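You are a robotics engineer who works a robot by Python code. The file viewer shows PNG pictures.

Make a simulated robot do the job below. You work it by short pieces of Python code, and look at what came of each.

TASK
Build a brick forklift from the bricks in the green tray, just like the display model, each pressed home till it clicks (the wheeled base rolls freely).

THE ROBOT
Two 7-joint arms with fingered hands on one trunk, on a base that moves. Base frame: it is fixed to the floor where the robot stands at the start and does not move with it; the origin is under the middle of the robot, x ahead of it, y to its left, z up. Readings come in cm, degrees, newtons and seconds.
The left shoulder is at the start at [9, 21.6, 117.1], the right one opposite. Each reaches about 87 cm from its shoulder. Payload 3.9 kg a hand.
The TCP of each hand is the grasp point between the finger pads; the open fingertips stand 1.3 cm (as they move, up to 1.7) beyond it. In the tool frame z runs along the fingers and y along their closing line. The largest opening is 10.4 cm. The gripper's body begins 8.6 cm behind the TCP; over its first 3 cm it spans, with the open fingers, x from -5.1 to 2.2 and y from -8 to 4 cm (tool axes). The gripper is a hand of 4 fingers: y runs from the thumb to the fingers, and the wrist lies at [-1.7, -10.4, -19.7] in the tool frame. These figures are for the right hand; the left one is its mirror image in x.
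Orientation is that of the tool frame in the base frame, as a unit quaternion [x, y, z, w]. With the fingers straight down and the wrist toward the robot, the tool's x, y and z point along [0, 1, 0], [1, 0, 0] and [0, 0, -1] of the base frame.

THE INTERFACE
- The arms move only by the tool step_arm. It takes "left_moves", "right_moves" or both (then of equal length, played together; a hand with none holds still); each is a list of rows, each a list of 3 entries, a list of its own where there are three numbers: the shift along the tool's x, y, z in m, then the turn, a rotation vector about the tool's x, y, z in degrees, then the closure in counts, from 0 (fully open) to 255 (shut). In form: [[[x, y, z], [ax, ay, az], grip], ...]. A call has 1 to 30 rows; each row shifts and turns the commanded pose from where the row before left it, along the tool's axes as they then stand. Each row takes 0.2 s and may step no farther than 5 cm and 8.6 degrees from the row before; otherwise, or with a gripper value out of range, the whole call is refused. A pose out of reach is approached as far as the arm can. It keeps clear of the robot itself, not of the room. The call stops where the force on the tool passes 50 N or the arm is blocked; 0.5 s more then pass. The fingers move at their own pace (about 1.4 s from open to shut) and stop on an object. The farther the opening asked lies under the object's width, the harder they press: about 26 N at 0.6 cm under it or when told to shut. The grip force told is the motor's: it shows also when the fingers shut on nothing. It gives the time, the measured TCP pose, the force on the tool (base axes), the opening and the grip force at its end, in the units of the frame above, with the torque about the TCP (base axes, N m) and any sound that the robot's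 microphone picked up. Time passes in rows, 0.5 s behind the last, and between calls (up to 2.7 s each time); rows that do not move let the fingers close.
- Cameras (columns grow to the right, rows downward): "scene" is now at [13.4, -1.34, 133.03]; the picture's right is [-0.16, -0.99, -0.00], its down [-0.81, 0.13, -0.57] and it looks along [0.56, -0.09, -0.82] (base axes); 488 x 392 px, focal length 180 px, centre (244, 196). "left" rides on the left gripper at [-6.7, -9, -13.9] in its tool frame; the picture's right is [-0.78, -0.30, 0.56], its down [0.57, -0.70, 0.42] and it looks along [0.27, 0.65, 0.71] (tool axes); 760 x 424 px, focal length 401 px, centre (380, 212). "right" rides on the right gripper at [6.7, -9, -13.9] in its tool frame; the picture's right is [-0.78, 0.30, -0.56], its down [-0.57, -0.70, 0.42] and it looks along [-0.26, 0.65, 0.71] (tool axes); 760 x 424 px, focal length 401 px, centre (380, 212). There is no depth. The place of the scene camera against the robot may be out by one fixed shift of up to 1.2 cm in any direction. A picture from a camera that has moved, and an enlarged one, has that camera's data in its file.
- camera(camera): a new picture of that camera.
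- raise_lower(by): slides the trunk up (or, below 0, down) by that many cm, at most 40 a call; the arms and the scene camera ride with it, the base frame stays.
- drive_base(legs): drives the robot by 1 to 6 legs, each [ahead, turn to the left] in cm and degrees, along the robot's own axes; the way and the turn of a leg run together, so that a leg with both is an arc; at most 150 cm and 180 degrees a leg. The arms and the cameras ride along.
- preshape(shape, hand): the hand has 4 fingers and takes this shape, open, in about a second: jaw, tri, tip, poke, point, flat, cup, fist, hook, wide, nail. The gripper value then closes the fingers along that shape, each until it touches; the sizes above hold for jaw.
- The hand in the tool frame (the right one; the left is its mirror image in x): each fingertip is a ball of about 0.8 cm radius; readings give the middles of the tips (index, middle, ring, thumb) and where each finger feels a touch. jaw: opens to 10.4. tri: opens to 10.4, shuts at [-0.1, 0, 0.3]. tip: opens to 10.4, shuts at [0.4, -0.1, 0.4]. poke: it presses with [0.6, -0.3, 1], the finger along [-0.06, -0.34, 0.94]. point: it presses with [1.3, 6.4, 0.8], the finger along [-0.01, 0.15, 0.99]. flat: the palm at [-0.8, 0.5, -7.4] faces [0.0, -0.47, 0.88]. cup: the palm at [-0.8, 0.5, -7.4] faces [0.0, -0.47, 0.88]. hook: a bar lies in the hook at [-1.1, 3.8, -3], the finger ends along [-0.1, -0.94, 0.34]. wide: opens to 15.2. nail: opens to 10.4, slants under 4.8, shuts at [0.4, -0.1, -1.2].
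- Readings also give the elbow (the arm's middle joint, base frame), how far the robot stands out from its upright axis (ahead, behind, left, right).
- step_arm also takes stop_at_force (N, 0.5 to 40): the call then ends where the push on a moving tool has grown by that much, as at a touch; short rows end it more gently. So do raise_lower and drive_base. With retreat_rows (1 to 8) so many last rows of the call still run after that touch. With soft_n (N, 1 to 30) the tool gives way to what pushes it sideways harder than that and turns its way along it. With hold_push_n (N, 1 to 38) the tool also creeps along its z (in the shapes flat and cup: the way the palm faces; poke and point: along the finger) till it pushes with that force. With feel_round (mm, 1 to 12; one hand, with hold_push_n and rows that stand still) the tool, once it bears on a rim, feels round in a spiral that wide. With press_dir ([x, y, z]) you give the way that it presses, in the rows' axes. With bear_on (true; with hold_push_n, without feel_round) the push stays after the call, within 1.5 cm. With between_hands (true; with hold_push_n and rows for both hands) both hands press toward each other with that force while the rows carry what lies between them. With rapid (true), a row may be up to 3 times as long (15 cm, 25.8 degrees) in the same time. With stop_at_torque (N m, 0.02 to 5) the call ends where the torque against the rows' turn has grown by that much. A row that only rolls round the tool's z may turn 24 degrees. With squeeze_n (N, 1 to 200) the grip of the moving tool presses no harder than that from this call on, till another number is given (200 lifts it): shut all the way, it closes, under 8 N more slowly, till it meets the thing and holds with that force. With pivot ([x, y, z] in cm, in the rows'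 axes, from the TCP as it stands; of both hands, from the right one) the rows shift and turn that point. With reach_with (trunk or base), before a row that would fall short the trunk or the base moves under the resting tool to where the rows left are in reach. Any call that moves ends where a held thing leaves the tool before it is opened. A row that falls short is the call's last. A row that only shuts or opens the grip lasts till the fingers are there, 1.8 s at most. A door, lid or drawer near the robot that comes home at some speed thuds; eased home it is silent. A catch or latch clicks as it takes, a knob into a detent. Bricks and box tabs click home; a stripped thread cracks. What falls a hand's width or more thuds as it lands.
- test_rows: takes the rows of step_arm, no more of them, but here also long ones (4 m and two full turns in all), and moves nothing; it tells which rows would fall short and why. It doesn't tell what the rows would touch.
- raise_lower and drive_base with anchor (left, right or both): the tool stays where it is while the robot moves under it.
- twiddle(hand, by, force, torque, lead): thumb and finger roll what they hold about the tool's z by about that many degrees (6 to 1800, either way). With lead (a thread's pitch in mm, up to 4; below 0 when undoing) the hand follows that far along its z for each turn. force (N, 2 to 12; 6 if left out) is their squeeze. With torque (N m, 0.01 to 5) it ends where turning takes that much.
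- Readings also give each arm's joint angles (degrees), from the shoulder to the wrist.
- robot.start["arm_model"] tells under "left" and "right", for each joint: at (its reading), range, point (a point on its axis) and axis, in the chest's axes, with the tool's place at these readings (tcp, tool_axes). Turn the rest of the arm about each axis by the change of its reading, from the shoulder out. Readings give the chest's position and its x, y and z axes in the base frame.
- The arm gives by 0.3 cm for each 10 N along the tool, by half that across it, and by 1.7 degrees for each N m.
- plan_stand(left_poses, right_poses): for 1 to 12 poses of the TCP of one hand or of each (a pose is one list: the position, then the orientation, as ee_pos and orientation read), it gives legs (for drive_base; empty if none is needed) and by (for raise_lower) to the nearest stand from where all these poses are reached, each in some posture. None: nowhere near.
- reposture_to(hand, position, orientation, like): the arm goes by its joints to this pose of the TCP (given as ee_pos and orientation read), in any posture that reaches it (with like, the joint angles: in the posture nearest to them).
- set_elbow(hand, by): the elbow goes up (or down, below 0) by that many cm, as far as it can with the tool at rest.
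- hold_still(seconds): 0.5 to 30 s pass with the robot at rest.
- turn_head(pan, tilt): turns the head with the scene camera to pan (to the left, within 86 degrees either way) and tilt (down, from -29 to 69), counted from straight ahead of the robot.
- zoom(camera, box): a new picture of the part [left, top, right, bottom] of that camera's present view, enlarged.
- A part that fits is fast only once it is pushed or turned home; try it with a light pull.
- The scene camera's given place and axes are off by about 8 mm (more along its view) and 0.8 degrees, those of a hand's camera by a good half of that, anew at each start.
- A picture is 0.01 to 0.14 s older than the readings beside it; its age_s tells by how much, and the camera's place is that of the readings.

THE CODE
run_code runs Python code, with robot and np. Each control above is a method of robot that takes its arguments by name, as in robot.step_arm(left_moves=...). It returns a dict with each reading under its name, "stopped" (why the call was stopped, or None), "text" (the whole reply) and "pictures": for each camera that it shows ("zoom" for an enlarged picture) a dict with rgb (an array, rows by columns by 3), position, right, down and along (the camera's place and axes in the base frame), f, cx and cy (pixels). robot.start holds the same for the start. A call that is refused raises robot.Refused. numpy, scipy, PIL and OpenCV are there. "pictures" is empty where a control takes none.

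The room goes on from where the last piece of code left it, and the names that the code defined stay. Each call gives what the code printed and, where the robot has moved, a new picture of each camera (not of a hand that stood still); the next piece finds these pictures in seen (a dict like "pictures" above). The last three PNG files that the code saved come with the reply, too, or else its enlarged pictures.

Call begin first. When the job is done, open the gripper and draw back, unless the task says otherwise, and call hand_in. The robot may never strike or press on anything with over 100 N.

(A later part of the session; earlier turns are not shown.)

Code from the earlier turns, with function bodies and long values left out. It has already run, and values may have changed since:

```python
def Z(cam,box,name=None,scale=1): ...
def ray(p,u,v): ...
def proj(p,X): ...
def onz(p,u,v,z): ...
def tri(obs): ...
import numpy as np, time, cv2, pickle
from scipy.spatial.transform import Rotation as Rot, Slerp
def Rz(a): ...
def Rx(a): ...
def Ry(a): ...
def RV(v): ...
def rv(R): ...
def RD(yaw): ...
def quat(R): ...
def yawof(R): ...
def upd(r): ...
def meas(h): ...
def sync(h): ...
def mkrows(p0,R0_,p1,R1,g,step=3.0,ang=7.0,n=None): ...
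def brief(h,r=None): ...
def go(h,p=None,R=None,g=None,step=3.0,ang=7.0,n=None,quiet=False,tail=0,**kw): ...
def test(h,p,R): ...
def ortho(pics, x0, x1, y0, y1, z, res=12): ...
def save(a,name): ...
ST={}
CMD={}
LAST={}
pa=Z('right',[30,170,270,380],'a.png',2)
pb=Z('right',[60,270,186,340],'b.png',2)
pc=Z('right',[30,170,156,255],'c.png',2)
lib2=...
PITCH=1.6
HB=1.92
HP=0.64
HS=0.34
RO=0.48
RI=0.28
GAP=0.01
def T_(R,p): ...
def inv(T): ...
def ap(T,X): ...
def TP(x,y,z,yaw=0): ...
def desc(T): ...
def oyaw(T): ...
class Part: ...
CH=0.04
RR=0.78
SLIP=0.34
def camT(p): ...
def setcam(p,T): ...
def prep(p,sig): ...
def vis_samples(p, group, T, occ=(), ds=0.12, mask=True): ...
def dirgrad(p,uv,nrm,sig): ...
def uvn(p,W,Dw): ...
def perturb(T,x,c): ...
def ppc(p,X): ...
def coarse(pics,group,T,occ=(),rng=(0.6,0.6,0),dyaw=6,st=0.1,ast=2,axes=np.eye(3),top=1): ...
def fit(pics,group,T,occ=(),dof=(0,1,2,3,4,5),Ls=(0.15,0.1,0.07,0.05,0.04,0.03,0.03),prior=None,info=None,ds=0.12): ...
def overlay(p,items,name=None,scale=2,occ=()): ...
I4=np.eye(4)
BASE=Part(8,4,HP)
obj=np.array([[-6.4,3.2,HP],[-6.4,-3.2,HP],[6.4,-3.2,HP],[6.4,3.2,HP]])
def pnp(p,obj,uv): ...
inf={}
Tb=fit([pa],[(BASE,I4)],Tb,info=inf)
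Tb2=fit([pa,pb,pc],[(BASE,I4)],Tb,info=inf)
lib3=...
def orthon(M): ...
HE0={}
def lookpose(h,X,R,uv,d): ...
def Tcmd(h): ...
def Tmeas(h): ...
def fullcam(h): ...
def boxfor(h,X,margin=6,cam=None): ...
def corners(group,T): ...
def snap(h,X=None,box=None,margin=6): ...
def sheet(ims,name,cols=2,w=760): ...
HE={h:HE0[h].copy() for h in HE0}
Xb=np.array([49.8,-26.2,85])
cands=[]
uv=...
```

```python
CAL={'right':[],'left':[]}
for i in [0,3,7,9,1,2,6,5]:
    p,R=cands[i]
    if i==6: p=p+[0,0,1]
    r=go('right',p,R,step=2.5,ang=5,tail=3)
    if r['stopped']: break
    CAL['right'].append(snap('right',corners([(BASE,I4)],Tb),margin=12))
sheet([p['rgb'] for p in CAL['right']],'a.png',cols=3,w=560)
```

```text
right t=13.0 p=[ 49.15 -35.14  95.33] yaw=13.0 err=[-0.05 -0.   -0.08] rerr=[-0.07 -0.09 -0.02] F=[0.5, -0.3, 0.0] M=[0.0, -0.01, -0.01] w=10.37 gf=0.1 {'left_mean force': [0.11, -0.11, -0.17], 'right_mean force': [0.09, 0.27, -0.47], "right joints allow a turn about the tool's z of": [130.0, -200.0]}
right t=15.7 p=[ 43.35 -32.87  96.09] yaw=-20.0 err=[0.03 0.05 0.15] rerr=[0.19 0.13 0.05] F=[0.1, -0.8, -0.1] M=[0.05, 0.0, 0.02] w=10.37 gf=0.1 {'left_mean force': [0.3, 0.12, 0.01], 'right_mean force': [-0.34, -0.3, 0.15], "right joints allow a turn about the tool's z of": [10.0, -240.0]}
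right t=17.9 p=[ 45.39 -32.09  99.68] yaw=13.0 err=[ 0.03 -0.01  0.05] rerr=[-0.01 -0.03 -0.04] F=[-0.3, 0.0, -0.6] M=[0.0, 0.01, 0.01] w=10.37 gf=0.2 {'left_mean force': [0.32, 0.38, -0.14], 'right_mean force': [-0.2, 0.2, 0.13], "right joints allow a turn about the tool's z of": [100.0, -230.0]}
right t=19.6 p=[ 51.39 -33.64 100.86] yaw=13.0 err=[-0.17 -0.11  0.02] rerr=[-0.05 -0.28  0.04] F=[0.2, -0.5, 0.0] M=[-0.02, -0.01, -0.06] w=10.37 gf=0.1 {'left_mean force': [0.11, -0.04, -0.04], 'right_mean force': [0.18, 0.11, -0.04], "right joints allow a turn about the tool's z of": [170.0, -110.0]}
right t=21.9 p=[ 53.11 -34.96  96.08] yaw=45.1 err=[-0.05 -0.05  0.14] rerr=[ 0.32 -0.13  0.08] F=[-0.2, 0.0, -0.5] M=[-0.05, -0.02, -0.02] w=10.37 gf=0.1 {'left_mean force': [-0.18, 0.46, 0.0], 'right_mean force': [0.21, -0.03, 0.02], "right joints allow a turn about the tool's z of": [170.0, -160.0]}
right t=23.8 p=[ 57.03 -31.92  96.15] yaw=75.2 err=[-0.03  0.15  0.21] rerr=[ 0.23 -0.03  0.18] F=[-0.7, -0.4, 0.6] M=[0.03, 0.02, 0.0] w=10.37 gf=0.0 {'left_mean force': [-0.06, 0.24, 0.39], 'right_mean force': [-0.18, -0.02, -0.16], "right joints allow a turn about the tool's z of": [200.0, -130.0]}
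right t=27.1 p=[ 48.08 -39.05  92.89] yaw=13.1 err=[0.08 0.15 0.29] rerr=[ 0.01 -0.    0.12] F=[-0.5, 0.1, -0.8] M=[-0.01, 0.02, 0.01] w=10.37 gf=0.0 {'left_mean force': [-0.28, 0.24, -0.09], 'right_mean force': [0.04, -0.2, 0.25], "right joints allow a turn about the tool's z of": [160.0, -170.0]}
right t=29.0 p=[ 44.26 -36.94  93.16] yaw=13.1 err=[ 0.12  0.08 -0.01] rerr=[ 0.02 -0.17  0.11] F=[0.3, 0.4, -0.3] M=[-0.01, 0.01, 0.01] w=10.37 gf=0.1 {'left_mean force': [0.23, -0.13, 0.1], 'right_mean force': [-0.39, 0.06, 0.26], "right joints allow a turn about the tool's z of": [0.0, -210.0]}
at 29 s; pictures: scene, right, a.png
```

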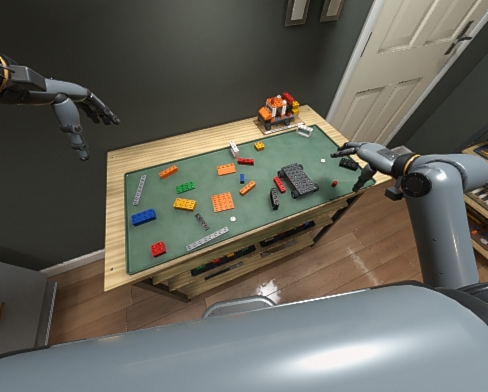

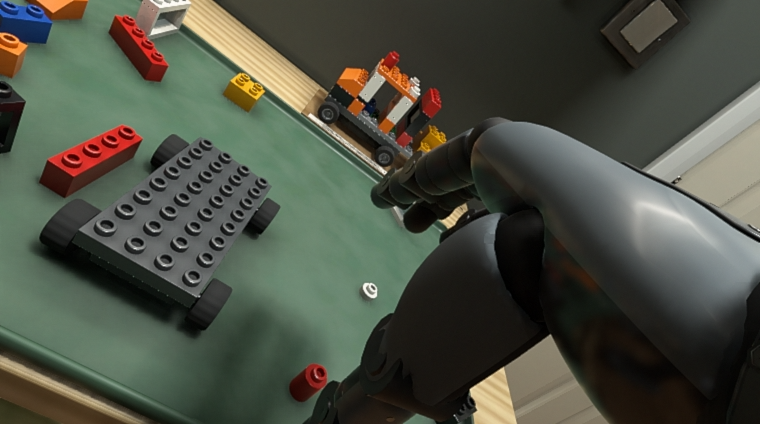

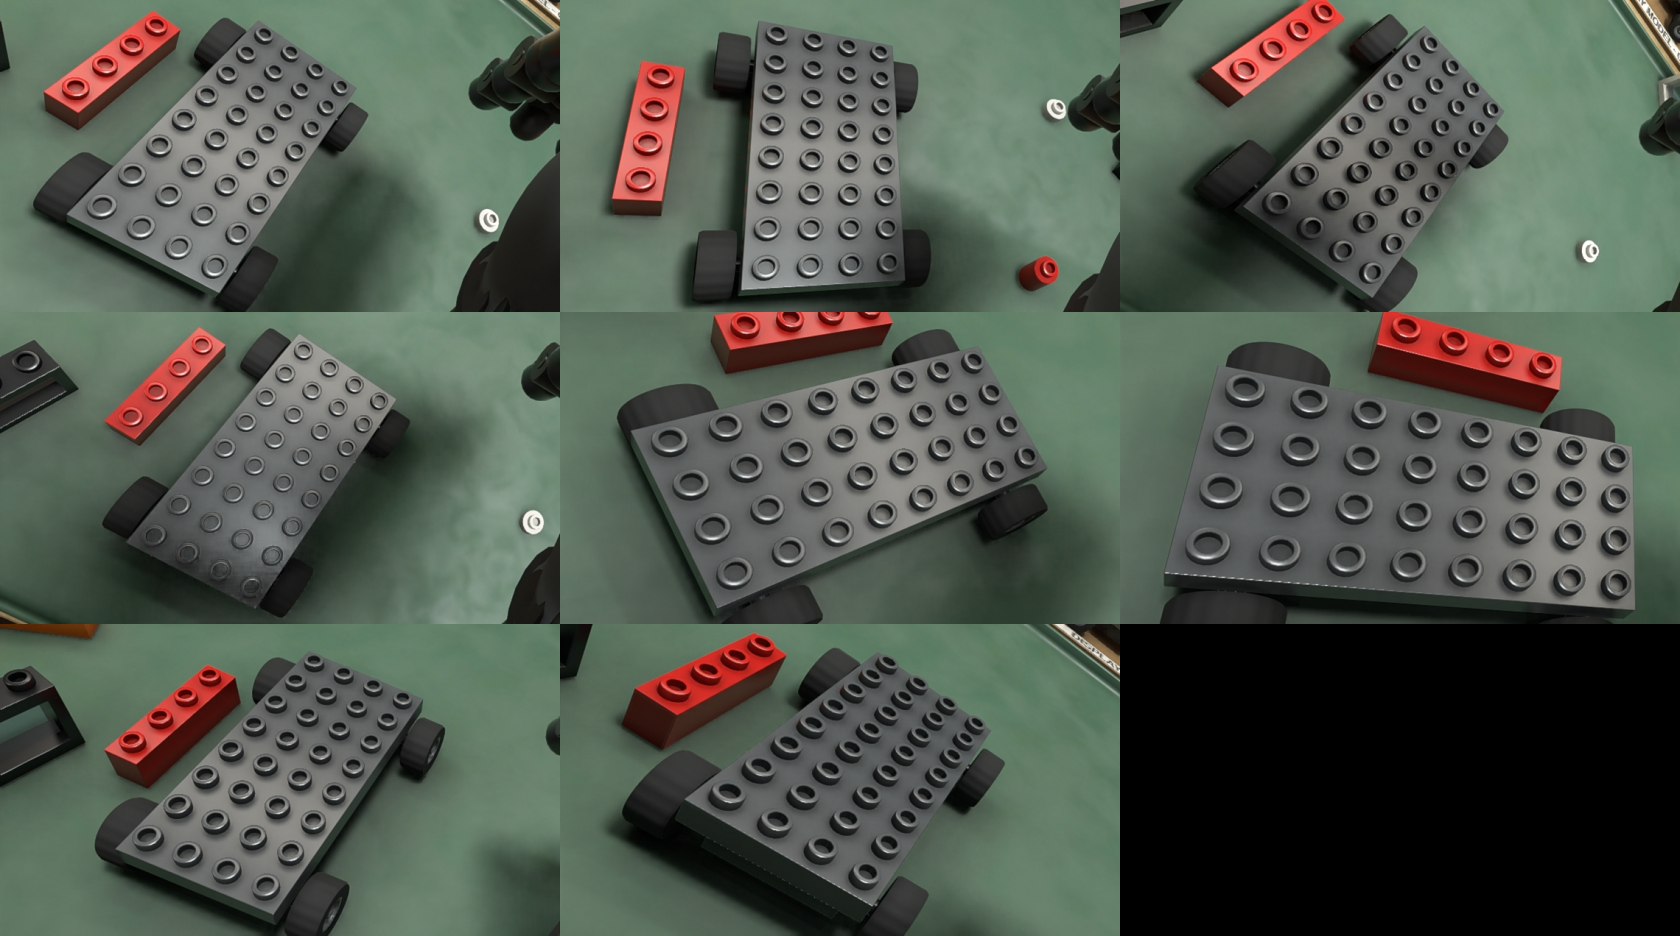

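```python
from scipy.optimize import least_squares, minimize
HBASE=1.0;RI=0.30;GAP=0.03
def mkbase():
    return [(Part(8,4,HBASE),TP(0,0,-HBASE))]
GB=mkbase()
Tb0=Tb@TP(0,0,HP)
Ts=[]
for p in CAL['right']:
    T=coarse([p],GB,Tb0,rng=(0.7,0.7,0),dyaw=2,ast=1)
    inf={};T=fit([p],GB,T,info=inf,Ls=(0.2,0.15,0.1,0.1,0.07,0.05,0.04,0.03,0.03));Ts.append(T);print(desc(T),inf)
def score(pics,Ts,G,ks):
    s=0;n=0
    for p,T in zip(pics,Ts):
        P,D,K=vis_samples(p,G,T);m=np.isin(K,ks);uv,nn=uvn(p,ap(T,P[m]),D[m]@T[:3,:3].T)
        s+=np.sqrt(dirgrad(p,uv[:,None],nn[:,None],1.0)).sum();n+=m.sum()
    return s/n
for it in range(2):
    for nm,ks,rngs in [('HS',[1,3],np.arange(0.26,0.44,0.02)),('RI',[1],np.arange(0.26,0.34,0.01)),('RO',[2],np.arange(0.44,0.52,0.01)),('CH',[3],np.arange(0.0,0.12,0.02)),('GAP',[0],np.arange(0,0.08,0.01)),('HBASE',[0],np.arange(0.7,1.4,0.04))]:
        sc=[]
        for v in rngs:
            globals()[nm]=float(v);sc.append(score(CAL['right'],Ts,mkbase(),ks))
        globals()[nm]=float(rngs[int(np.argmax(sc))]);print(nm,round(globals()[nm],3),np.array(sc))
    GB=mkbase()
    for i,p in enumerate(CAL['right']):
        inf={};Ts[i]=fit([p],GB,Ts[i],info=inf);print(desc(Ts[i]),inf)
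overlay(CAL['right'][7],[(GB,Ts[7])],'a.png');_=overlay(CAL['right'][5],[(GB,Ts[5])],'b.png')
```

```text
p=(49.73,-26.32,85.16) yaw=13.44 zax=(0.73,0.28)deg {'n': 1731, 'inl': 0.75, 'rms': 0.0114, 'sd': [0.007, 0.003, 0.016, 0.148, 0.1, 0.03]}
p=(49.74,-26.04,85.00) yaw=13.35 zax=(0.73,-0.13)deg {'n': 1842, 'inl': 0.79, 'rms': 0.0102, 'sd': [0.007, 0.002, 0.016, 0.121, 0.094, 0.029]}
p=(49.63,-26.47,85.06) yaw=13.33 zax=(0.81,-0.01)deg {'n': 1842, 'inl': 0.76, 'rms': 0.0107, 'sd': [0.01, 0.002, 0.017, 0.112, 0.091, 0.033]}
p=(49.57,-26.26,85.17) yaw=13.57 zax=(0.54,0.16)deg {'n': 1667, 'inl': 0.69, 'rms': 0.0123, 'sd': [0.003, 0.002, 0.018, 0.311, 0.214, 0.031]}
p=(49.72,-26.62,84.92) yaw=13.54 zax=(0.68,0.88)deg {'n': 1842, 'inl': 0.79, 'rms': 0.0102, 'sd': [0.004, 0.005, 0.014, 0.13, 0.099, 0.034]}
p=(50.01,-26.86,84.97) yaw=13.40 zax=(0.19,0.91)deg {'n': 1784, 'inl': 0.83, 'rms': 0.0118, 'sd': [0.002, 0.007, 0.015, 0.13, 0.124, 0.053]}
p=(49.51,-26.36,85.10) yaw=13.61 zax=(0.74,0.35)deg {'n': 1842, 'inl': 0.72, 'rms': 0.0112, 'sd': [0.006, 0.008, 0.015, 0.111, 0.086, 0.041]}
p=(49.73,-26.26,84.89) yaw=13.42 zax=(0.52,0.24)deg {'n': 1711, 'inl': 0.54, 'rms': 0.0119, 'sd': [0.02, 0.008, 0.019, 0.102, 0.074, 0.037]}
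HS 0.38 [3.19 3.38 3.56 3.76 3.91 4.01 4.07 4.03 3.88]
RI 0.3 [4.02 4.56 4.99 5.25 5.32 5.21 4.91 4.45 3.85]
RO 0.48 [3.94 4.62 5.12 5.41 5.5  5.4  5.14 4.76 4.31]
CH 0.02 [2.21 2.28 2.19 2.02 2.   2.12]
GAP 0.03 [3.59 3.94 4.16 4.25 4.2  4.   3.72 3.38]
HBASE 1.02 [3.71 3.76 3.83 3.92 4.   4.1  4.18 4.23 4.27 4.26 4.19 4.09 3.99 3.89 3.8  3.76 3.71 3.68]
p=(49.73,-26.32,85.15) yaw=13.43 zax=(0.76,0.36)deg {'n': 1731, 'inl': 0.85, 'rms': 0.0105, 'sd': [0.006, 0.003, 0.014, 0.14, 0.092, 0.03]}
p=(49.75,-26.04,84.96) yaw=13.36 zax=(0.63,-0.10)deg {'n': 1842, 'inl': 0.89, 'rms': 0.0098, 'sd': [0.007, 0.002, 0.014, 0.115, 0.086, 0.029]}
p=(49.67,-26.48,84.99) yaw=13.35 zax=(0.61,0.02)deg {'n': 1842, 'inl': 0.86, 'rms': 0.0103, 'sd': [0.009, 0.002, 0.015, 0.106, 0.083, 0.032]}
p=(49.57,-26.26,85.17) yaw=13.57 zax=(0.78,0.03)deg {'n': 1668, 'inl': 0.79, 'rms': 0.0124, 'sd': [0.003, 0.002, 0.017, 0.276, 0.195, 0.03]}
p=(49.73,-26.61,84.88) yaw=13.50 zax=(0.60,0.73)deg {'n': 1842, 'inl': 0.89, 'rms': 0.0087, 'sd': [0.004, 0.005, 0.013, 0.111, 0.089, 0.033]}
p=(50.01,-26.84,84.95) yaw=13.44 zax=(0.22,0.64)deg {'n': 1784, 'inl': 0.82, 'rms': 0.0092, 'sd': [0.002, 0.006, 0.013, 0.117, 0.112, 0.049]}
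p=(49.53,-26.33,85.04) yaw=13.53 zax=(0.51,0.30)deg {'n': 1842, 'inl': 0.86, 'rms': 0.0102, 'sd': [0.006, 0.008, 0.014, 0.091, 0.074, 0.038]}
p=(49.74,-26.26,84.87) yaw=13.42 zax=(0.56,0.16)deg {'n': 1707, 'inl': 0.77, 'rms': 0.0109, 'sd': [0.018, 0.007, 0.017, 0.077, 0.062, 0.035]}
HS 0.38 [3.03 3.2  3.4  3.63 3.86 4.03 4.12 4.11 3.99]
RI 0.3 [3.93 4.51 4.97 5.27 5.35 5.25 4.97 4.53 3.95]
RO 0.48 [4.26 4.85 5.27 5.49 5.51 5.34 5.03 4.61 4.13]
CH 0.02 [2.27 2.28 2.12 1.97 1.99 2.18]
GAP 0.03 [3.67 4.03 4.25 4.34 4.27 4.05 3.73 3.35]
HBASE 1.06 [3.77 3.82 3.89 3.97 4.05 4.15 4.24 4.29 4.34 4.34 4.28 4.19 4.1  3.99 3.9  3.83 3.79 3.75]
p=(49.74,-26.32,85.14) yaw=13.42 zax=(0.73,0.35)deg {'n': 1730, 'inl': 0.86, 'rms': 0.0105, 'sd': [0.005, 0.003, 0.013, 0.14, 0.088, 0.03]}
p=(49.76,-26.04,84.95) yaw=13.36 zax=(0.59,-0.05)deg {'n': 1842, 'inl': 0.89, 'rms': 0.0095, 'sd': [0.006, 0.002, 0.014, 0.113, 0.085, 0.029]}
p=(49.69,-26.48,84.96) yaw=13.36 zax=(0.51,0.08)deg {'n': 1842, 'inl': 0.86, 'rms': 0.0102, 'sd': [0.009, 0.002, 0.015, 0.104, 0.082, 0.033]}
p=(49.57,-26.26,85.17) yaw=13.57 zax=(0.77,0.03)deg {'n': 1668, 'inl': 0.79, 'rms': 0.0123, 'sd': [0.003, 0.002, 0.017, 0.276, 0.196, 0.03]}
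p=(49.73,-26.61,84.88) yaw=13.51 zax=(0.60,0.67)deg {'n': 1842, 'inl': 0.89, 'rms': 0.0084, 'sd': [0.003, 0.005, 0.012, 0.11, 0.085, 0.032]}
p=(50.01,-26.83,84.93) yaw=13.40 zax=(0.13,0.61)deg {'n': 1784, 'inl': 0.83, 'rms': 0.0097, 'sd': [0.002, 0.006, 0.013, 0.118, 0.112, 0.049]}
p=(49.55,-26.30,85.00) yaw=13.50 zax=(0.40,0.21)deg {'n': 1842, 'inl': 0.87, 'rms': 0.0099, 'sd': [0.006, 0.008, 0.013, 0.091, 0.072, 0.038]}
p=(49.76,-26.25,84.86) yaw=13.42 zax=(0.52,0.14)deg {'n': 1707, 'inl': 0.8, 'rms': 0.011, 'sd': [0.017, 0.007, 0.016, 0.076, 0.061, 0.035]}
at 29 s; pictures: a.png, b.png
```

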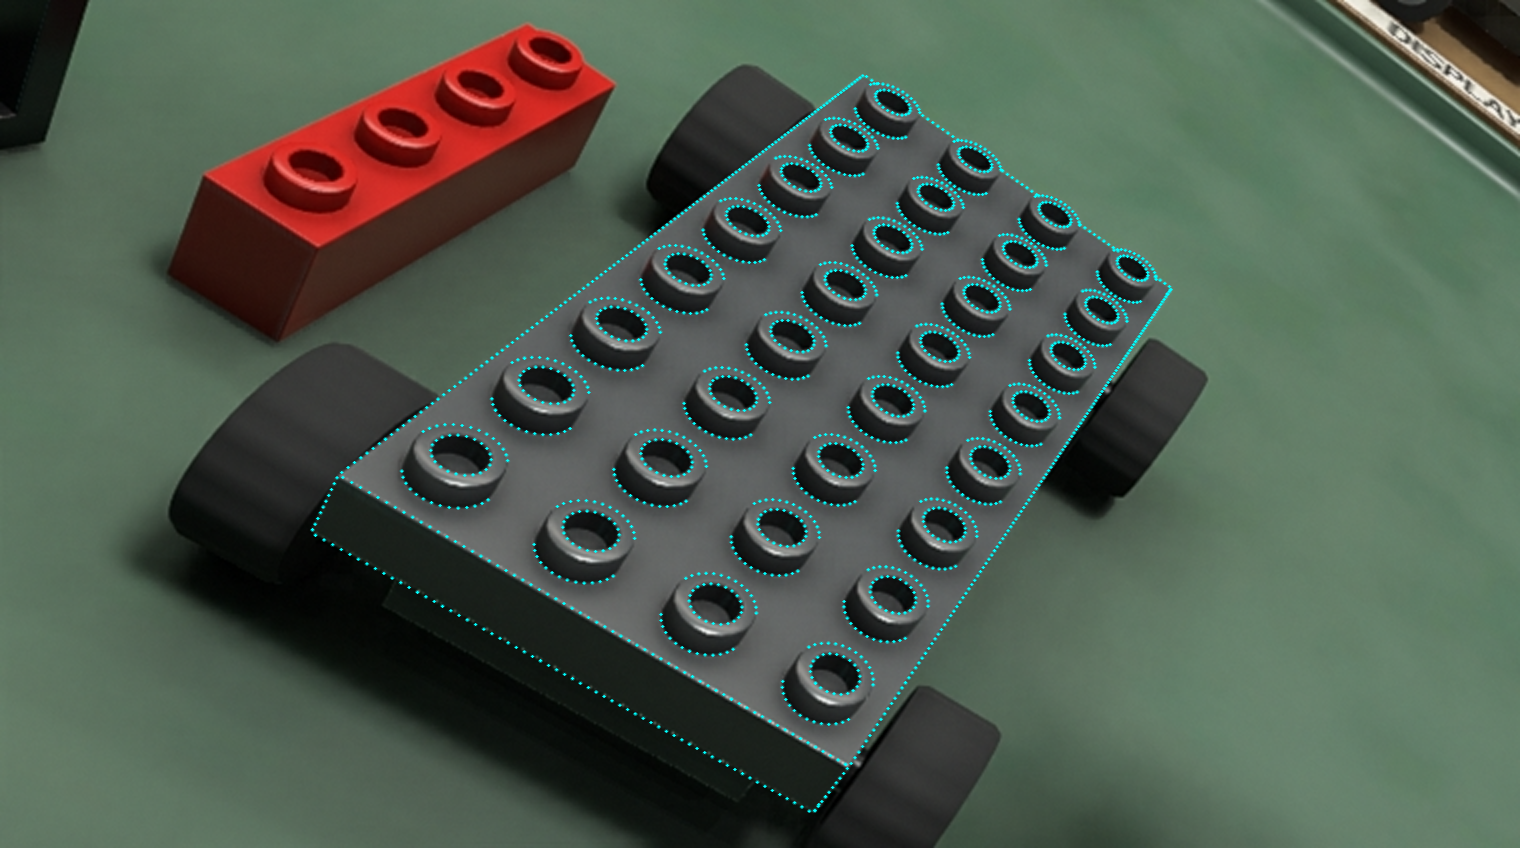

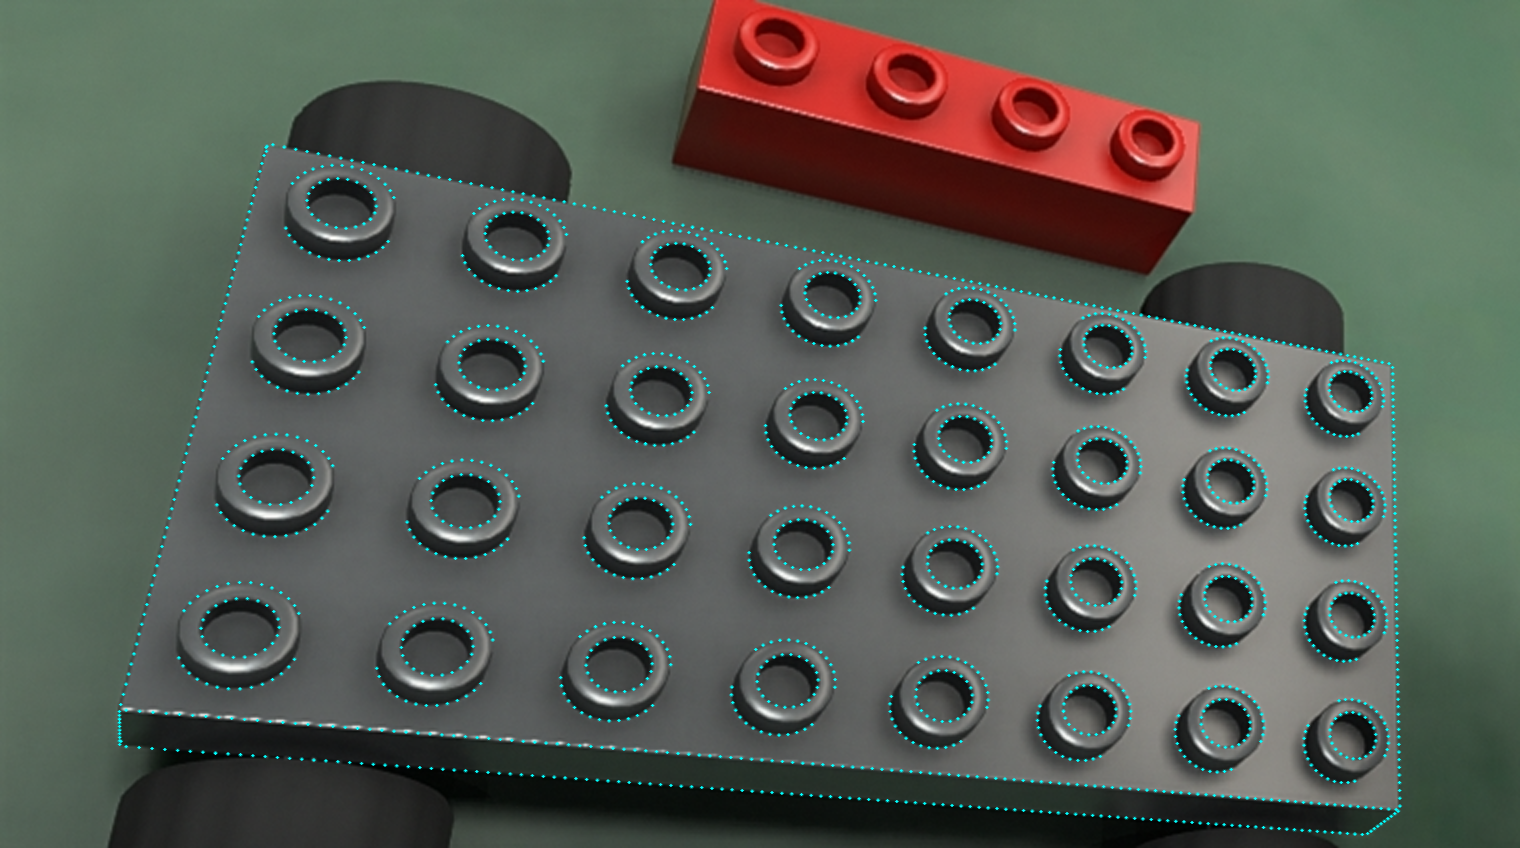

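```python
HS=0.39;CH=0.05;RO=0.475;HBASE=1.06
GB=mkbase()
for i,p in enumerate(CAL['right']):
    inf={};Ts[i]=fit([p],GB,Ts[i],info=inf)
    p['obj']=inv(camT(p))@Ts[i]
def V6(x): return T_(RV(x[3:6]),x[:3])
AM=robot.start['arm_model']
def FK(h,q,chest=None,full=False):
    m=AM[h];T=np.eye(4);pts=[]
    for a,pt,ax,qq in zip(m['at'],m['point'],m['axis'],q):
        pt=np.array(pt);ax=np.array(ax)/np.linalg.norm(ax);pts.append(ap(T,pt))
        R=RV(ax*(qq-a));T=T@T_(R,pt-R@pt)
    c=np.array(ST['chest position'] if chest is None else chest)
    T=TP(*c)@T@T_(orthon(np.array(m['tool_axes']).T),m['tcp'])
    return (T,np.array(pts)+c) if full else T
def handeye(pics,h,key,scale=False):
    def tool(p):
        if key=='fk': return FK(h,p['q'],p['chest'])
        if key=='raw': return T_(orthon(p['raw'][:3,:3]),p['raw'][:3,3])@inv(HE0[h])
        return p[key]
    def res(x):
        E=HE0[h]@V6(x[:6]);B=TP(x[6],x[7],x[8],x[9]);out=[]
        for p in pics:
            O=p['obj'].copy();O[:3,3]*=(1+x[10]*scale);W=tool(p)@E@O
            out+=list((W[:3,3]-B[:3,3])/0.05)+list(rv(W[:3,:3]@B[:3,:3].T)/[0.25,0.25,0.1])
        return np.r_[out,x[:3]/0.6,x[3:6]/0.6,x[10]]
    s=least_squares(res,np.r_[np.zeros(6),Tb0[:3,3],oyaw(Tb0),0])
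    r=s.fun[:len(pics)*6].reshape(-1,6)*[.05,.05,.05,.25,.25,.1]
    print(key,'x',np.round(s.x,3).tolist(),'rms',np.round(np.sqrt((r**2).mean(0)),3).tolist())
    return s.x,r
for key in('cmd','meas','raw','fk'):
    x,r=handeye(CAL['right'],'right',key,True)
    x,r=handeye(CAL['right'],'right',key)
    if key=='cmd': print(r)
```

```text
cmd x [0.322, -0.225, -0.009, 0.372, 0.308, 0.24, 50.219, -26.309, 85.239, 13.346, 0.005] rms [0.042, 0.044, 0.075, 0.126, 0.126, 0.08]
cmd x [0.262, -0.224, 0.123, 0.373, 0.307, 0.239, 50.219, -26.306, 85.238, 13.348, 0.0] rms [0.044, 0.046, 0.074, 0.126, 0.126, 0.08]
[[ 0.07  0.01  0.15 -0.14  0.15 -0.02]
 [ 0.02 -0.02 -0.04 -0.07 -0.07 -0.07]
 [ 0.01 -0.05  0.02  0.07 -0.04  0.1 ]
 [-0.01  0.09  0.01  0.14  0.24  0.12]
 [-0.03  0.02 -0.11 -0.27  0.17  0.06]
 [ 0.04 -0.02 -0.06 -0.04  0.01 -0.06]
 [-0.09 -0.06 -0.03  0.02 -0.09 -0.11]
 [-0.02  0.04  0.05  0.07 -0.03 -0.02]]
meas x [0.296, -0.34, 0.217, 0.29, 0.304, 0.272, 50.191, -26.294, 85.651, 13.346, -0.013] rms [0.029, 0.053, 0.064, 0.112, 0.084, 0.071]
meas x [0.451, -0.343, -0.124, 0.286, 0.307, 0.276, 50.19, -26.3, 85.653, 13.34, 0.0] rms [0.029, 0.056, 0.066, 0.112, 0.083, 0.071]
raw x [0.183, -0.238, 0.225, 0.284, 0.367, 0.23, 50.143, -26.292, 85.457, 13.204, -0.012] rms [0.053, 0.055, 0.056, 0.061, 0.084, 0.047]
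raw x [0.322, -0.24, -0.081, 0.282, 0.369, 0.232, 50.143, -26.298, 85.458, 13.201, 0.0] rms [0.058, 0.051, 0.06, 0.06, 0.084, 0.047]
fk x [-0.061, -0.317, 0.692, 0.236, 0.386, 0.31, 50.125, -26.274, 85.622, 13.165, -0.032] rms [0.042, 0.027, 0.079, 0.064, 0.073, 0.02]
fk x [0.321, -0.326, -0.156, 0.227, 0.394, 0.321, 50.123, -26.29, 85.625, 13.15, 0.0] rms [0.04, 0.028, 0.103, 0.063, 0.075, 0.02]
at 29 s; pictures: none, as the robot has not moved
```

```python
xr,_=handeye(CAL['right'],'right','cmd')
HE['right']=HE0['right']@V6(xr[:6]);TB=TP(*xr[6:10])
Xm=np.array([84.5,-28.5,88])
vc=[]
for yaw,tx,ty,uv,d in [(30,20,0,(250,150),36),(13,0,0,(150,260),40),(75,15,0,(230,170),36),(100,15,0,(230,170),38),(50,35,10,(230,150),36),(13,-10,0,(130,290),42)]:
    R=RD(yaw)@Rx(-tx)@Ry(ty);p=lookpose('right',Xm,R,uv,d)
    tips=ap(T_(R,p),ST['right_fingertips'])
    print(yaw,tx,ty,p,R[:,2],'tips',tips.min(0).round(1),tips.max(0).round(1),'cam',ap(T_(R,p),HE['right'][:3,3]),test('right',p,R)['text'].split('\n')[0][:200])
    vc.append((p,R))
```

```text
cmd x [0.262, -0.224, 0.123, 0.373, 0.307, 0.239, 50.219, -26.306, 85.238, 13.348, 0.0] rms [0.044, 0.046, 0.074, 0.126, 0.126, 0.08]
30 20 0 [ 73.63 -45.33  96.23] [ 0.3   0.17 -0.94] tips [ 68.7 -48.2  94. ] [ 80.2 -41.5  98.3] cam [ 59.1  -46.1  106.46] every row is in reach
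13 0 0 [ 81.73 -39.85 111.24] [ 0.  0. -1.] tips [ 75.8 -42.  110.8] [ 88.3 -37.4 111.2] cam [ 71.79 -35.38 125.3 ] right hand would fall short: row 6 (row 6: the arm is stretched; short by 3.6 cm and 2.0 degrees; no clear posture reaches the last pose from here; it does with the base 10.0 cm ahead and 0.0 to the l
75 15 0 [ 89.59 -46.01  99.58] [ 0.07  0.25 -0.97] tips [ 88.1 -51.6  97.9] [ 94.5 -40.2 101.1] cam [ 80.11 -55.92 110.91] right hand would fall short: row 4, 5, 6 (row 4: the arm is stretched; short by 2.3 cm and 3.0 degrees; no clear posture reaches the last pose from here; it does with the base 45.0 cm ahead and 0.0 to
100 15 0 [ 96.94 -43.7  100.85] [-0.04  0.25 -0.97] tips [ 94.8 -49.4  99.1] [ 99.4 -37.4 102.4] cam [ 92.54 -56.69 112.18] right hand would fall short: row 4, 5, 6 (row 4: the arm is stretched; short by 8.1 cm and 13.0 degrees; no clear posture reaches the last pose from here; it does with the base 45.0 cm ahead and 0.0 t
50 35 10 [ 82.8  -50.32  90.57] [ 0.23  0.54 -0.81] tips [ 79.6 -54.1  87. ] [ 88.8 -45.9  93.9] cam [ 69.6  -59.75  97.86] right hand would fall short: row 5, 6 (row 5: the arm is stretched; short by 6.2 cm and 7.0 degrees; no clear posture reaches the last pose from here; it does with the base 30.0 cm ahead and 0.0 to th
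13 -10 0 [ 88.2  -38.29 114.22] [-0.17 -0.04 -0.98] tips [ 82.4 -40.4 112.8] [ 94.7 -35.9 115.1] cam [ 80.76 -33.24 129.56] right hand would fall short: row 5, 6 (row 5: the arm is stretched; short by 3.7 cm and 2.0 degrees; no clear posture reaches the last pose from here; it does with the base 20.0 cm ahead and 0.0 to th
at 29 s; pictures: scene
```

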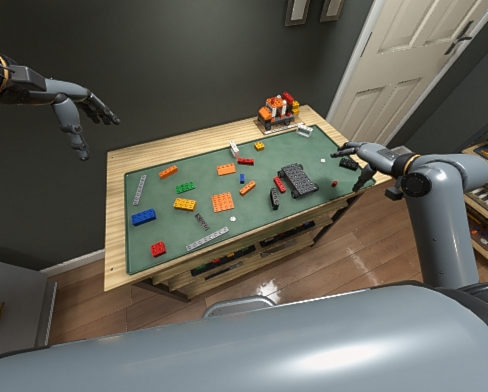

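```python
MV=[]
Mbox=Xm+np.array([[a,b,c] for a in(-5,5) for b in(-10,10) for c in(-5,6)])@Rz(13).T
r=go('right',[52,-40,101],RD(20))
for p,R in [([70,-44,98],RD(30)@Rx(-20)),([74,-52,101],RD(68)@Rx(-15)),([76,-38,110],RD(13))]:
    t=test('right',p,R)['text'].split('\n')[0];print(t)
    if 'every row' not in t: continue
    r=go('right',p,R,step=2.5,ang=5,tail=3)
    MV.append(snap('right',Mbox,margin=0))
for p,n in zip(MV,'abc'): save(cv2.resize(p['rgb'],None,fx=2,fy=2,interpolation=cv2.INTER_CUBIC),n+'.png')
```

```text
right t=30.3 p=[ 51.99 -40.07 101.17] yaw=20.1 err=[-0.01 -0.07  0.17] rerr=[-0.12  0.23  0.11] F=[0.6, 1.0, -1.0] M=[0.02, 0.0, 0.03] w=10.37 gf=0.0 {"right joints allow a turn about the tool's z of": [160.0, -180.0]}
every row is in reach
right t=32.8 p=[ 69.95 -43.66  98.22] yaw=30.0 err=[-0.05  0.34  0.22] rerr=[ 0.14 -0.11  0.06] F=[0.1, -0.1, -0.2] M=[0.02, -0.03, -0.03] w=10.37 gf=0.1 {'left_mean force': [0.04, 0.11, 0.03], 'right_mean force': [0.44, 0.22, 0.11], "right joints allow a turn about the tool's z of": [160.0, -40.0]}
right hand would fall short: row 3, 4, 5, 6 (row 3: the arm is stretched; short by 1.0 cm and 4.0 degrees; no clear posture reaches the last pose from here; it does with the base 30.0 cm ahead and 0.0 to the left; with reach_with the robot looks for a place from which the rows are in reach)
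every row is in reach
right t=34.8 p=[ 75.85 -38.14 110.33] yaw=12.9 err=[-0.15 -0.14  0.33] rerr=[-0.07 -0.09 -0.09] F=[0.1, 0.3, -0.8] M=[0.01, -0.04, 0.01] w=10.37 gf=0.0 {'left_mean force': [-0.05, -0.02, 0.11], 'right_mean force': [0.45, -0.08, 0.06], "right joints allow a turn about the tool's z of": [80.0, -10.0]}
at 35 s; pictures: scene, right, a.png, b.png
```

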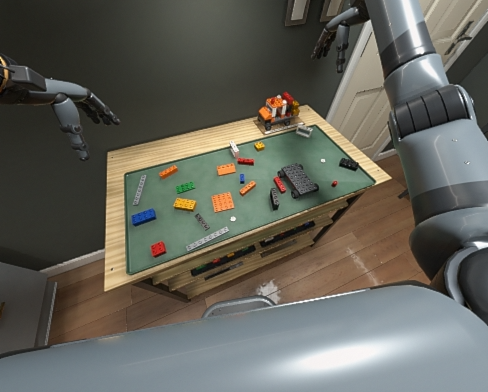

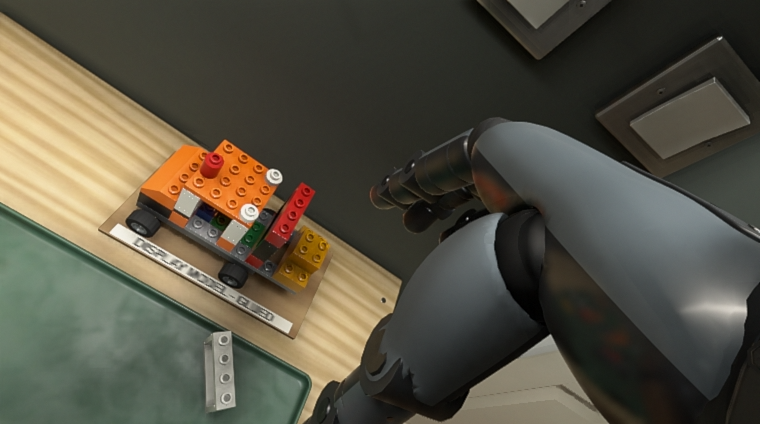

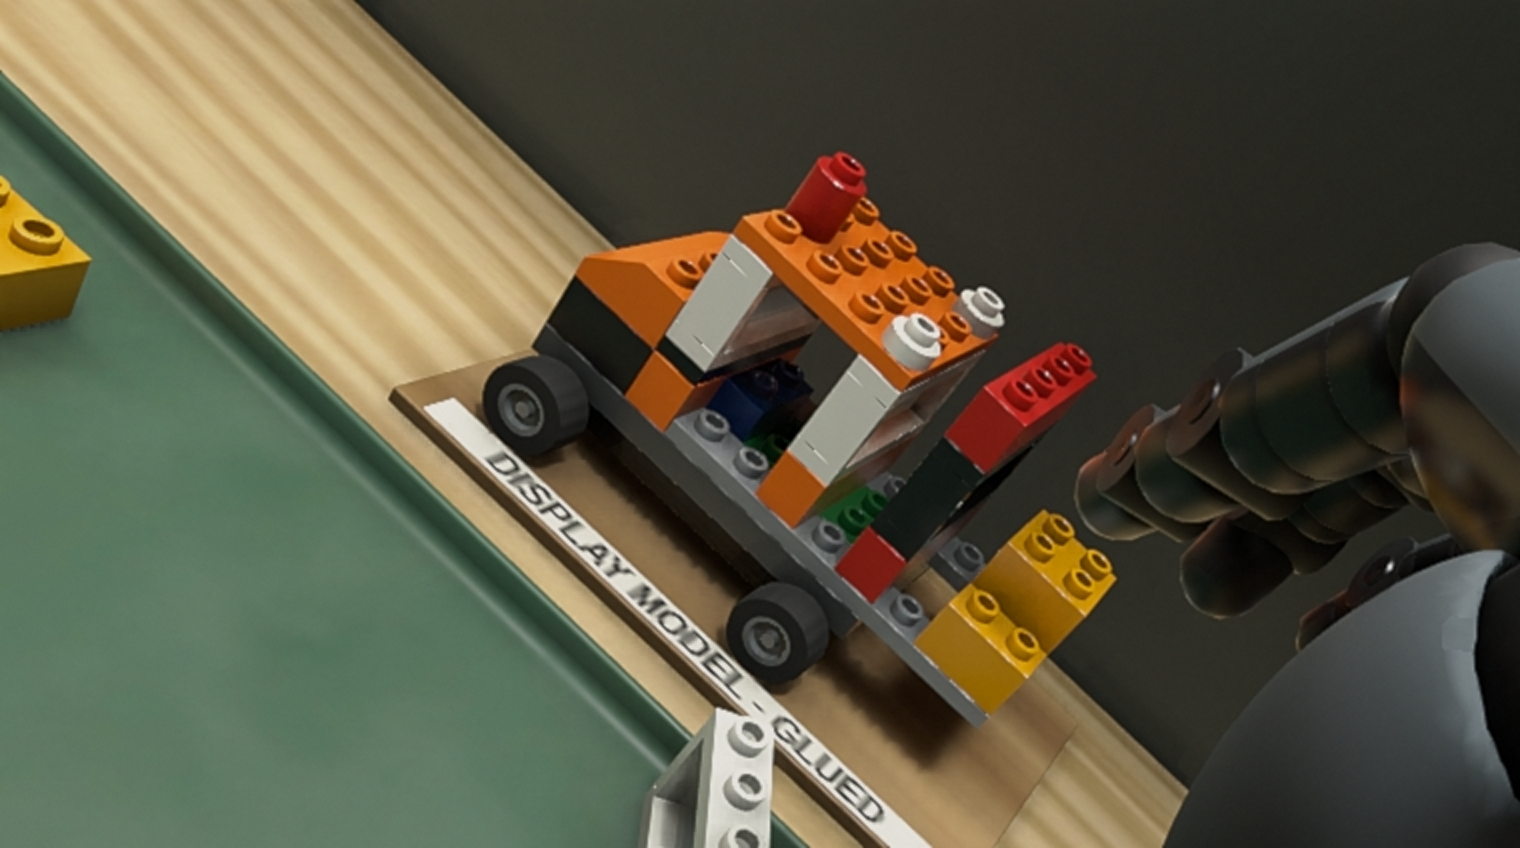

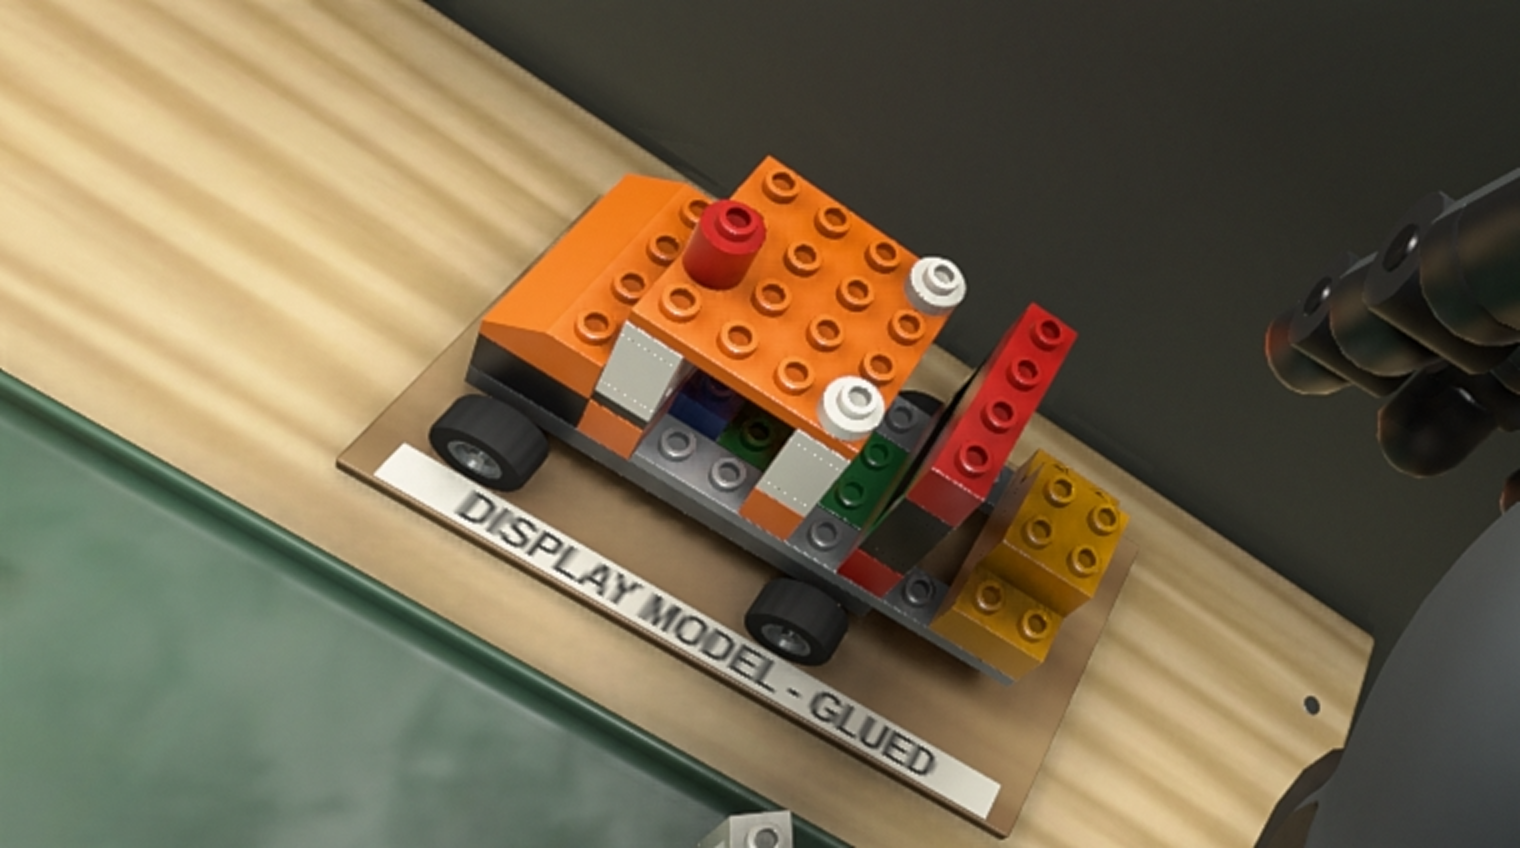

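```python
def rc(r,c,lv,yaw): return TP((r-3.5)*PITCH,(c-1.5)*PITCH,lv*HP,yaw)
DES={
 'black24':(Part(4,2,HB),rc(0.5,1.5,0,90)),
 'slope':(Part(4,2,HB,'slope'),rc(0.5,1.5,3,-90)),
 'orangeA':(Part(4,1,HB),rc(2,1.5,0,90)),
 'plate14':(Part(4,1,HP),rc(2,1.5,3,90)),
 'winA':(Part(4,1,2*HB),rc(2,1.5,4,90)),
 'forkA':(Part(8,1,HP),rc(6.5,0,0,0)),
 'forkB':(Part(8,1,HP),rc(6.5,3,0,0)),
 'green':(Part(4,2,HP),rc(5.5,1.5,0,0)),
 'blue12':(Part(2,1,HB),rc(3,1.5,0,90)),
 'orangeB':(Part(4,1,HB),rc(5,1.5,1,90)),
 'winB':(Part(4,1,2*HB),rc(5,1.5,4,90)),
 'roof':(Part(4,4,HP),rc(3.5,1.5,10,0)),
 'redA':(Part(4,1,HB),rc(7,1.5,1,90)),
 'winK':(Part(4,1,2*HB),rc(7,1.5,4,90)),
 'redB':(Part(4,1,HB),rc(7,1.5,10,90)),
 'yel24':(Part(4,2,HB),rc(9.5,1.5,1,90)),
 'yel22':(Part(2,2,HB),rc(9.5,1.5,4,0)),
 'beacon':(Part(1,1,HB,'round'),rc(2,1,11,0)),
 'lampA':(Part(1,1,HP,'round'),rc(5,0,11,0)),
 'lampB':(Part(1,1,HP,'round'),rc(5,3,11,0)),
}
GM=GB+list(DES.values())
MV.append(snap('right',box=[140,160,310,280]))
p=MV[1]
Tm=pnp(p,[[-3.2,3.2,11*HP],[-3.2,-3.2,11*HP],[3.2,-3.2,11*HP],[11.2,-3.2,0],[-6.4,-3.2,0],[6.4,3.2,13*HP]],np.array([[769,156],[633,309],[853,447],[1012,684],[468,372],[1077,330]])/2)
print(desc(Tm))
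Tms=[]
for p in MV:
    T=coarse([p],GM,Tm,rng=(0.5,0.5,0),dyaw=2,ast=1)
    inf={};T=fit([p],GM,T,info=inf,Ls=(0.2,0.15,0.1,0.1,0.07,0.05,0.04,0.03));print(desc(T),inf);Tms.append(T)
overlay(MV[0],[(GM,Tms[0])],'a.png');_=overlay(MV[2],[(GM,Tms[2])],'b.png')
```

```text
p=(87.14,-26.69,84.90) yaw=-75.75 zax=(0.71,1.25)deg
p=(86.90,-27.16,85.34) yaw=-76.29 zax=(-0.40,0.37)deg {'n': 4684, 'inl': 0.35, 'rms': 0.0134, 'sd': [0.011, 0.006, 0.007, 0.035, 0.065, 0.048]}
p=(86.95,-26.66,85.29) yaw=-75.90 zax=(0.07,-0.13)deg {'n': 4594, 'inl': 0.51, 'rms': 0.0128, 'sd': [0.007, 0.003, 0.012, 0.033, 0.036, 0.027]}
p=(86.98,-26.66,85.25) yaw=-75.91 zax=(0.12,-0.08)deg {'n': 4196, 'inl': 0.73, 'rms': 0.0112, 'sd': [0.006, 0.003, 0.01, 0.027, 0.031, 0.024]}
at 35 s; pictures: a.png, b.png
```

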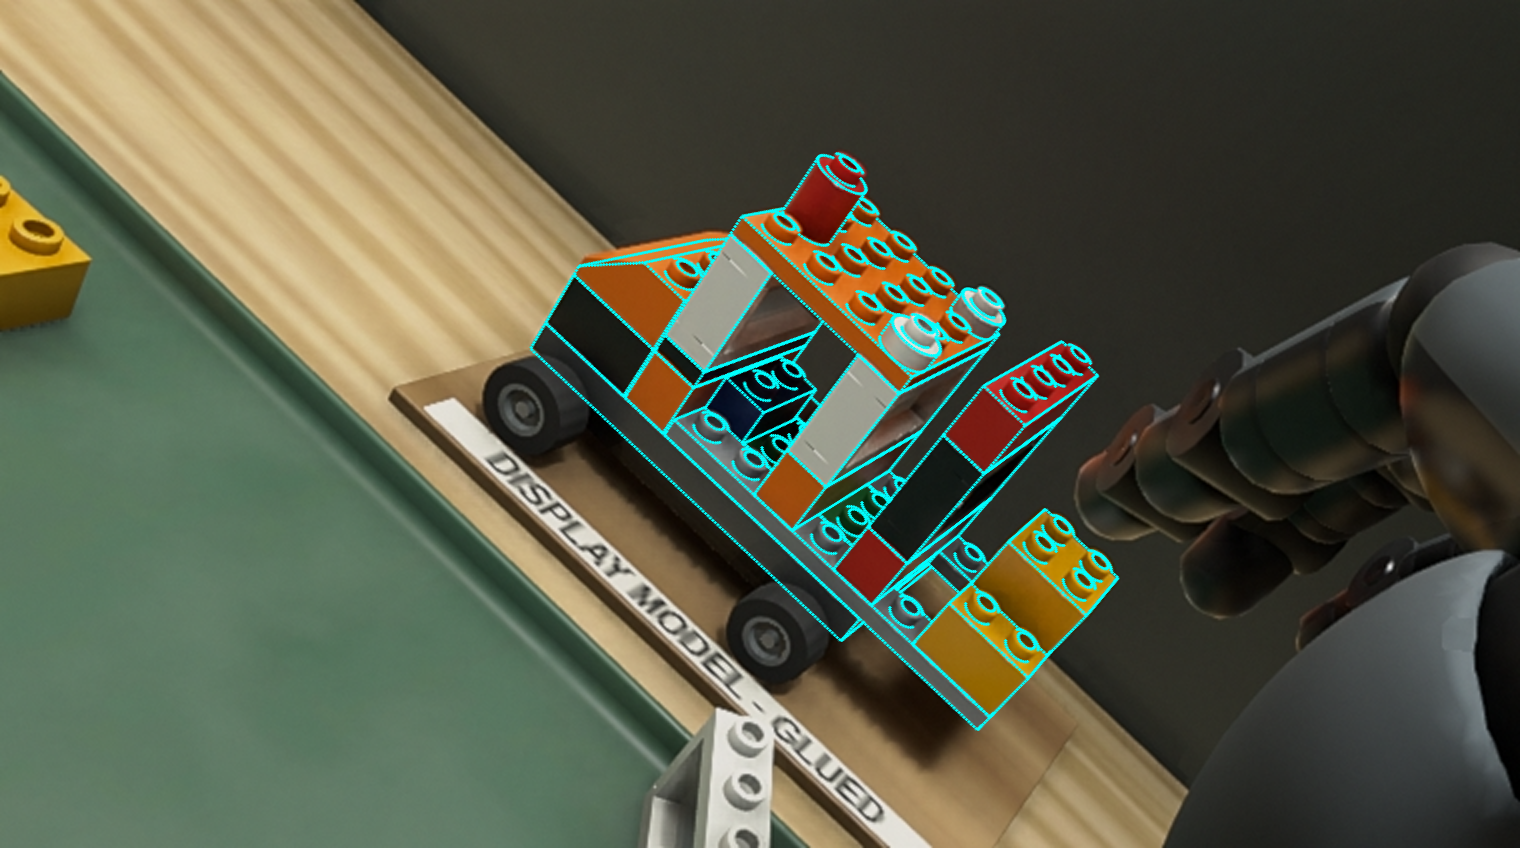

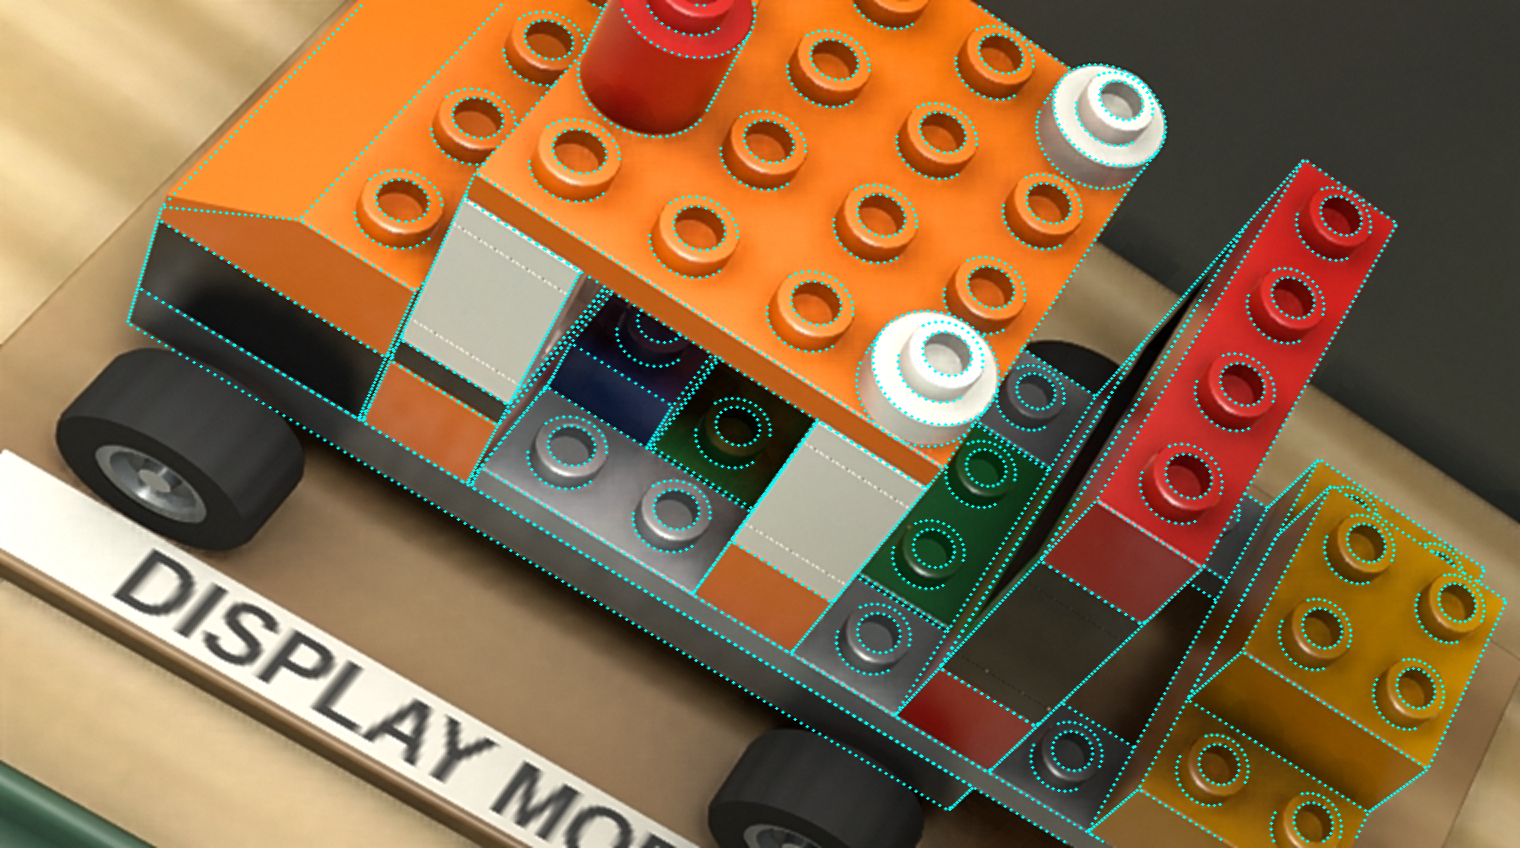

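```python
r=go('right',[48,-36,104],RD(13))
import itertools
q=np.array(ST['right_joint angles']);print(q)
Tr=FK('right',q);print(Tr)
best=[]
for s in itertools.product([1,-1],repeat=7):
    T=FK('left',q*s);best.append((np.linalg.norm(T[:3,3]-Tr[:3,3]*[1,-1,1])+np.linalg.norm(rv(T[:3,:3]@RD(-13).T))/5,s))
best.sort();print(best[:3])
print(ST['left_joint angles'],ST['left_elbow'])
```

```text
right t=37.2 p=[ 48.04 -36.15 104.29] yaw=12.9 err=[ 0.04 -0.15  0.29] rerr=[ 0.06 -0.48 -0.09] F=[-0.3, 0.1, -0.2] M=[-0.02, 0.02, 0.0] w=10.37 gf=0.0 {"right joints allow a turn about the tool's z of": [140.0, -190.0]}
[  9.4  53.5  21.4 131.2  64.2 -99.8  15. ]
[[ -0.22   0.97   0.01  48.01]
 [  0.97   0.22  -0.   -36.11]
 [ -0.     0.01  -1.   104.37]
 [  0.     0.     0.     1.  ]]
[(np.float64(0.1075965513467116), (1, 1, 1, 1, 1, 1, 1)), (np.float64(8.019048285373541), (1, 1, 1, 1, 1, 1, -1)), (np.float64(18.061632809126465), (-1, 1, 1, 1, 1, 1, 1))]
[83.0, 105.4, -68.3, 116.9, -83.3, 60.2, -154.6] [12.97, 49.18, 125.11]
at 37 s; pictures: scene, right
```

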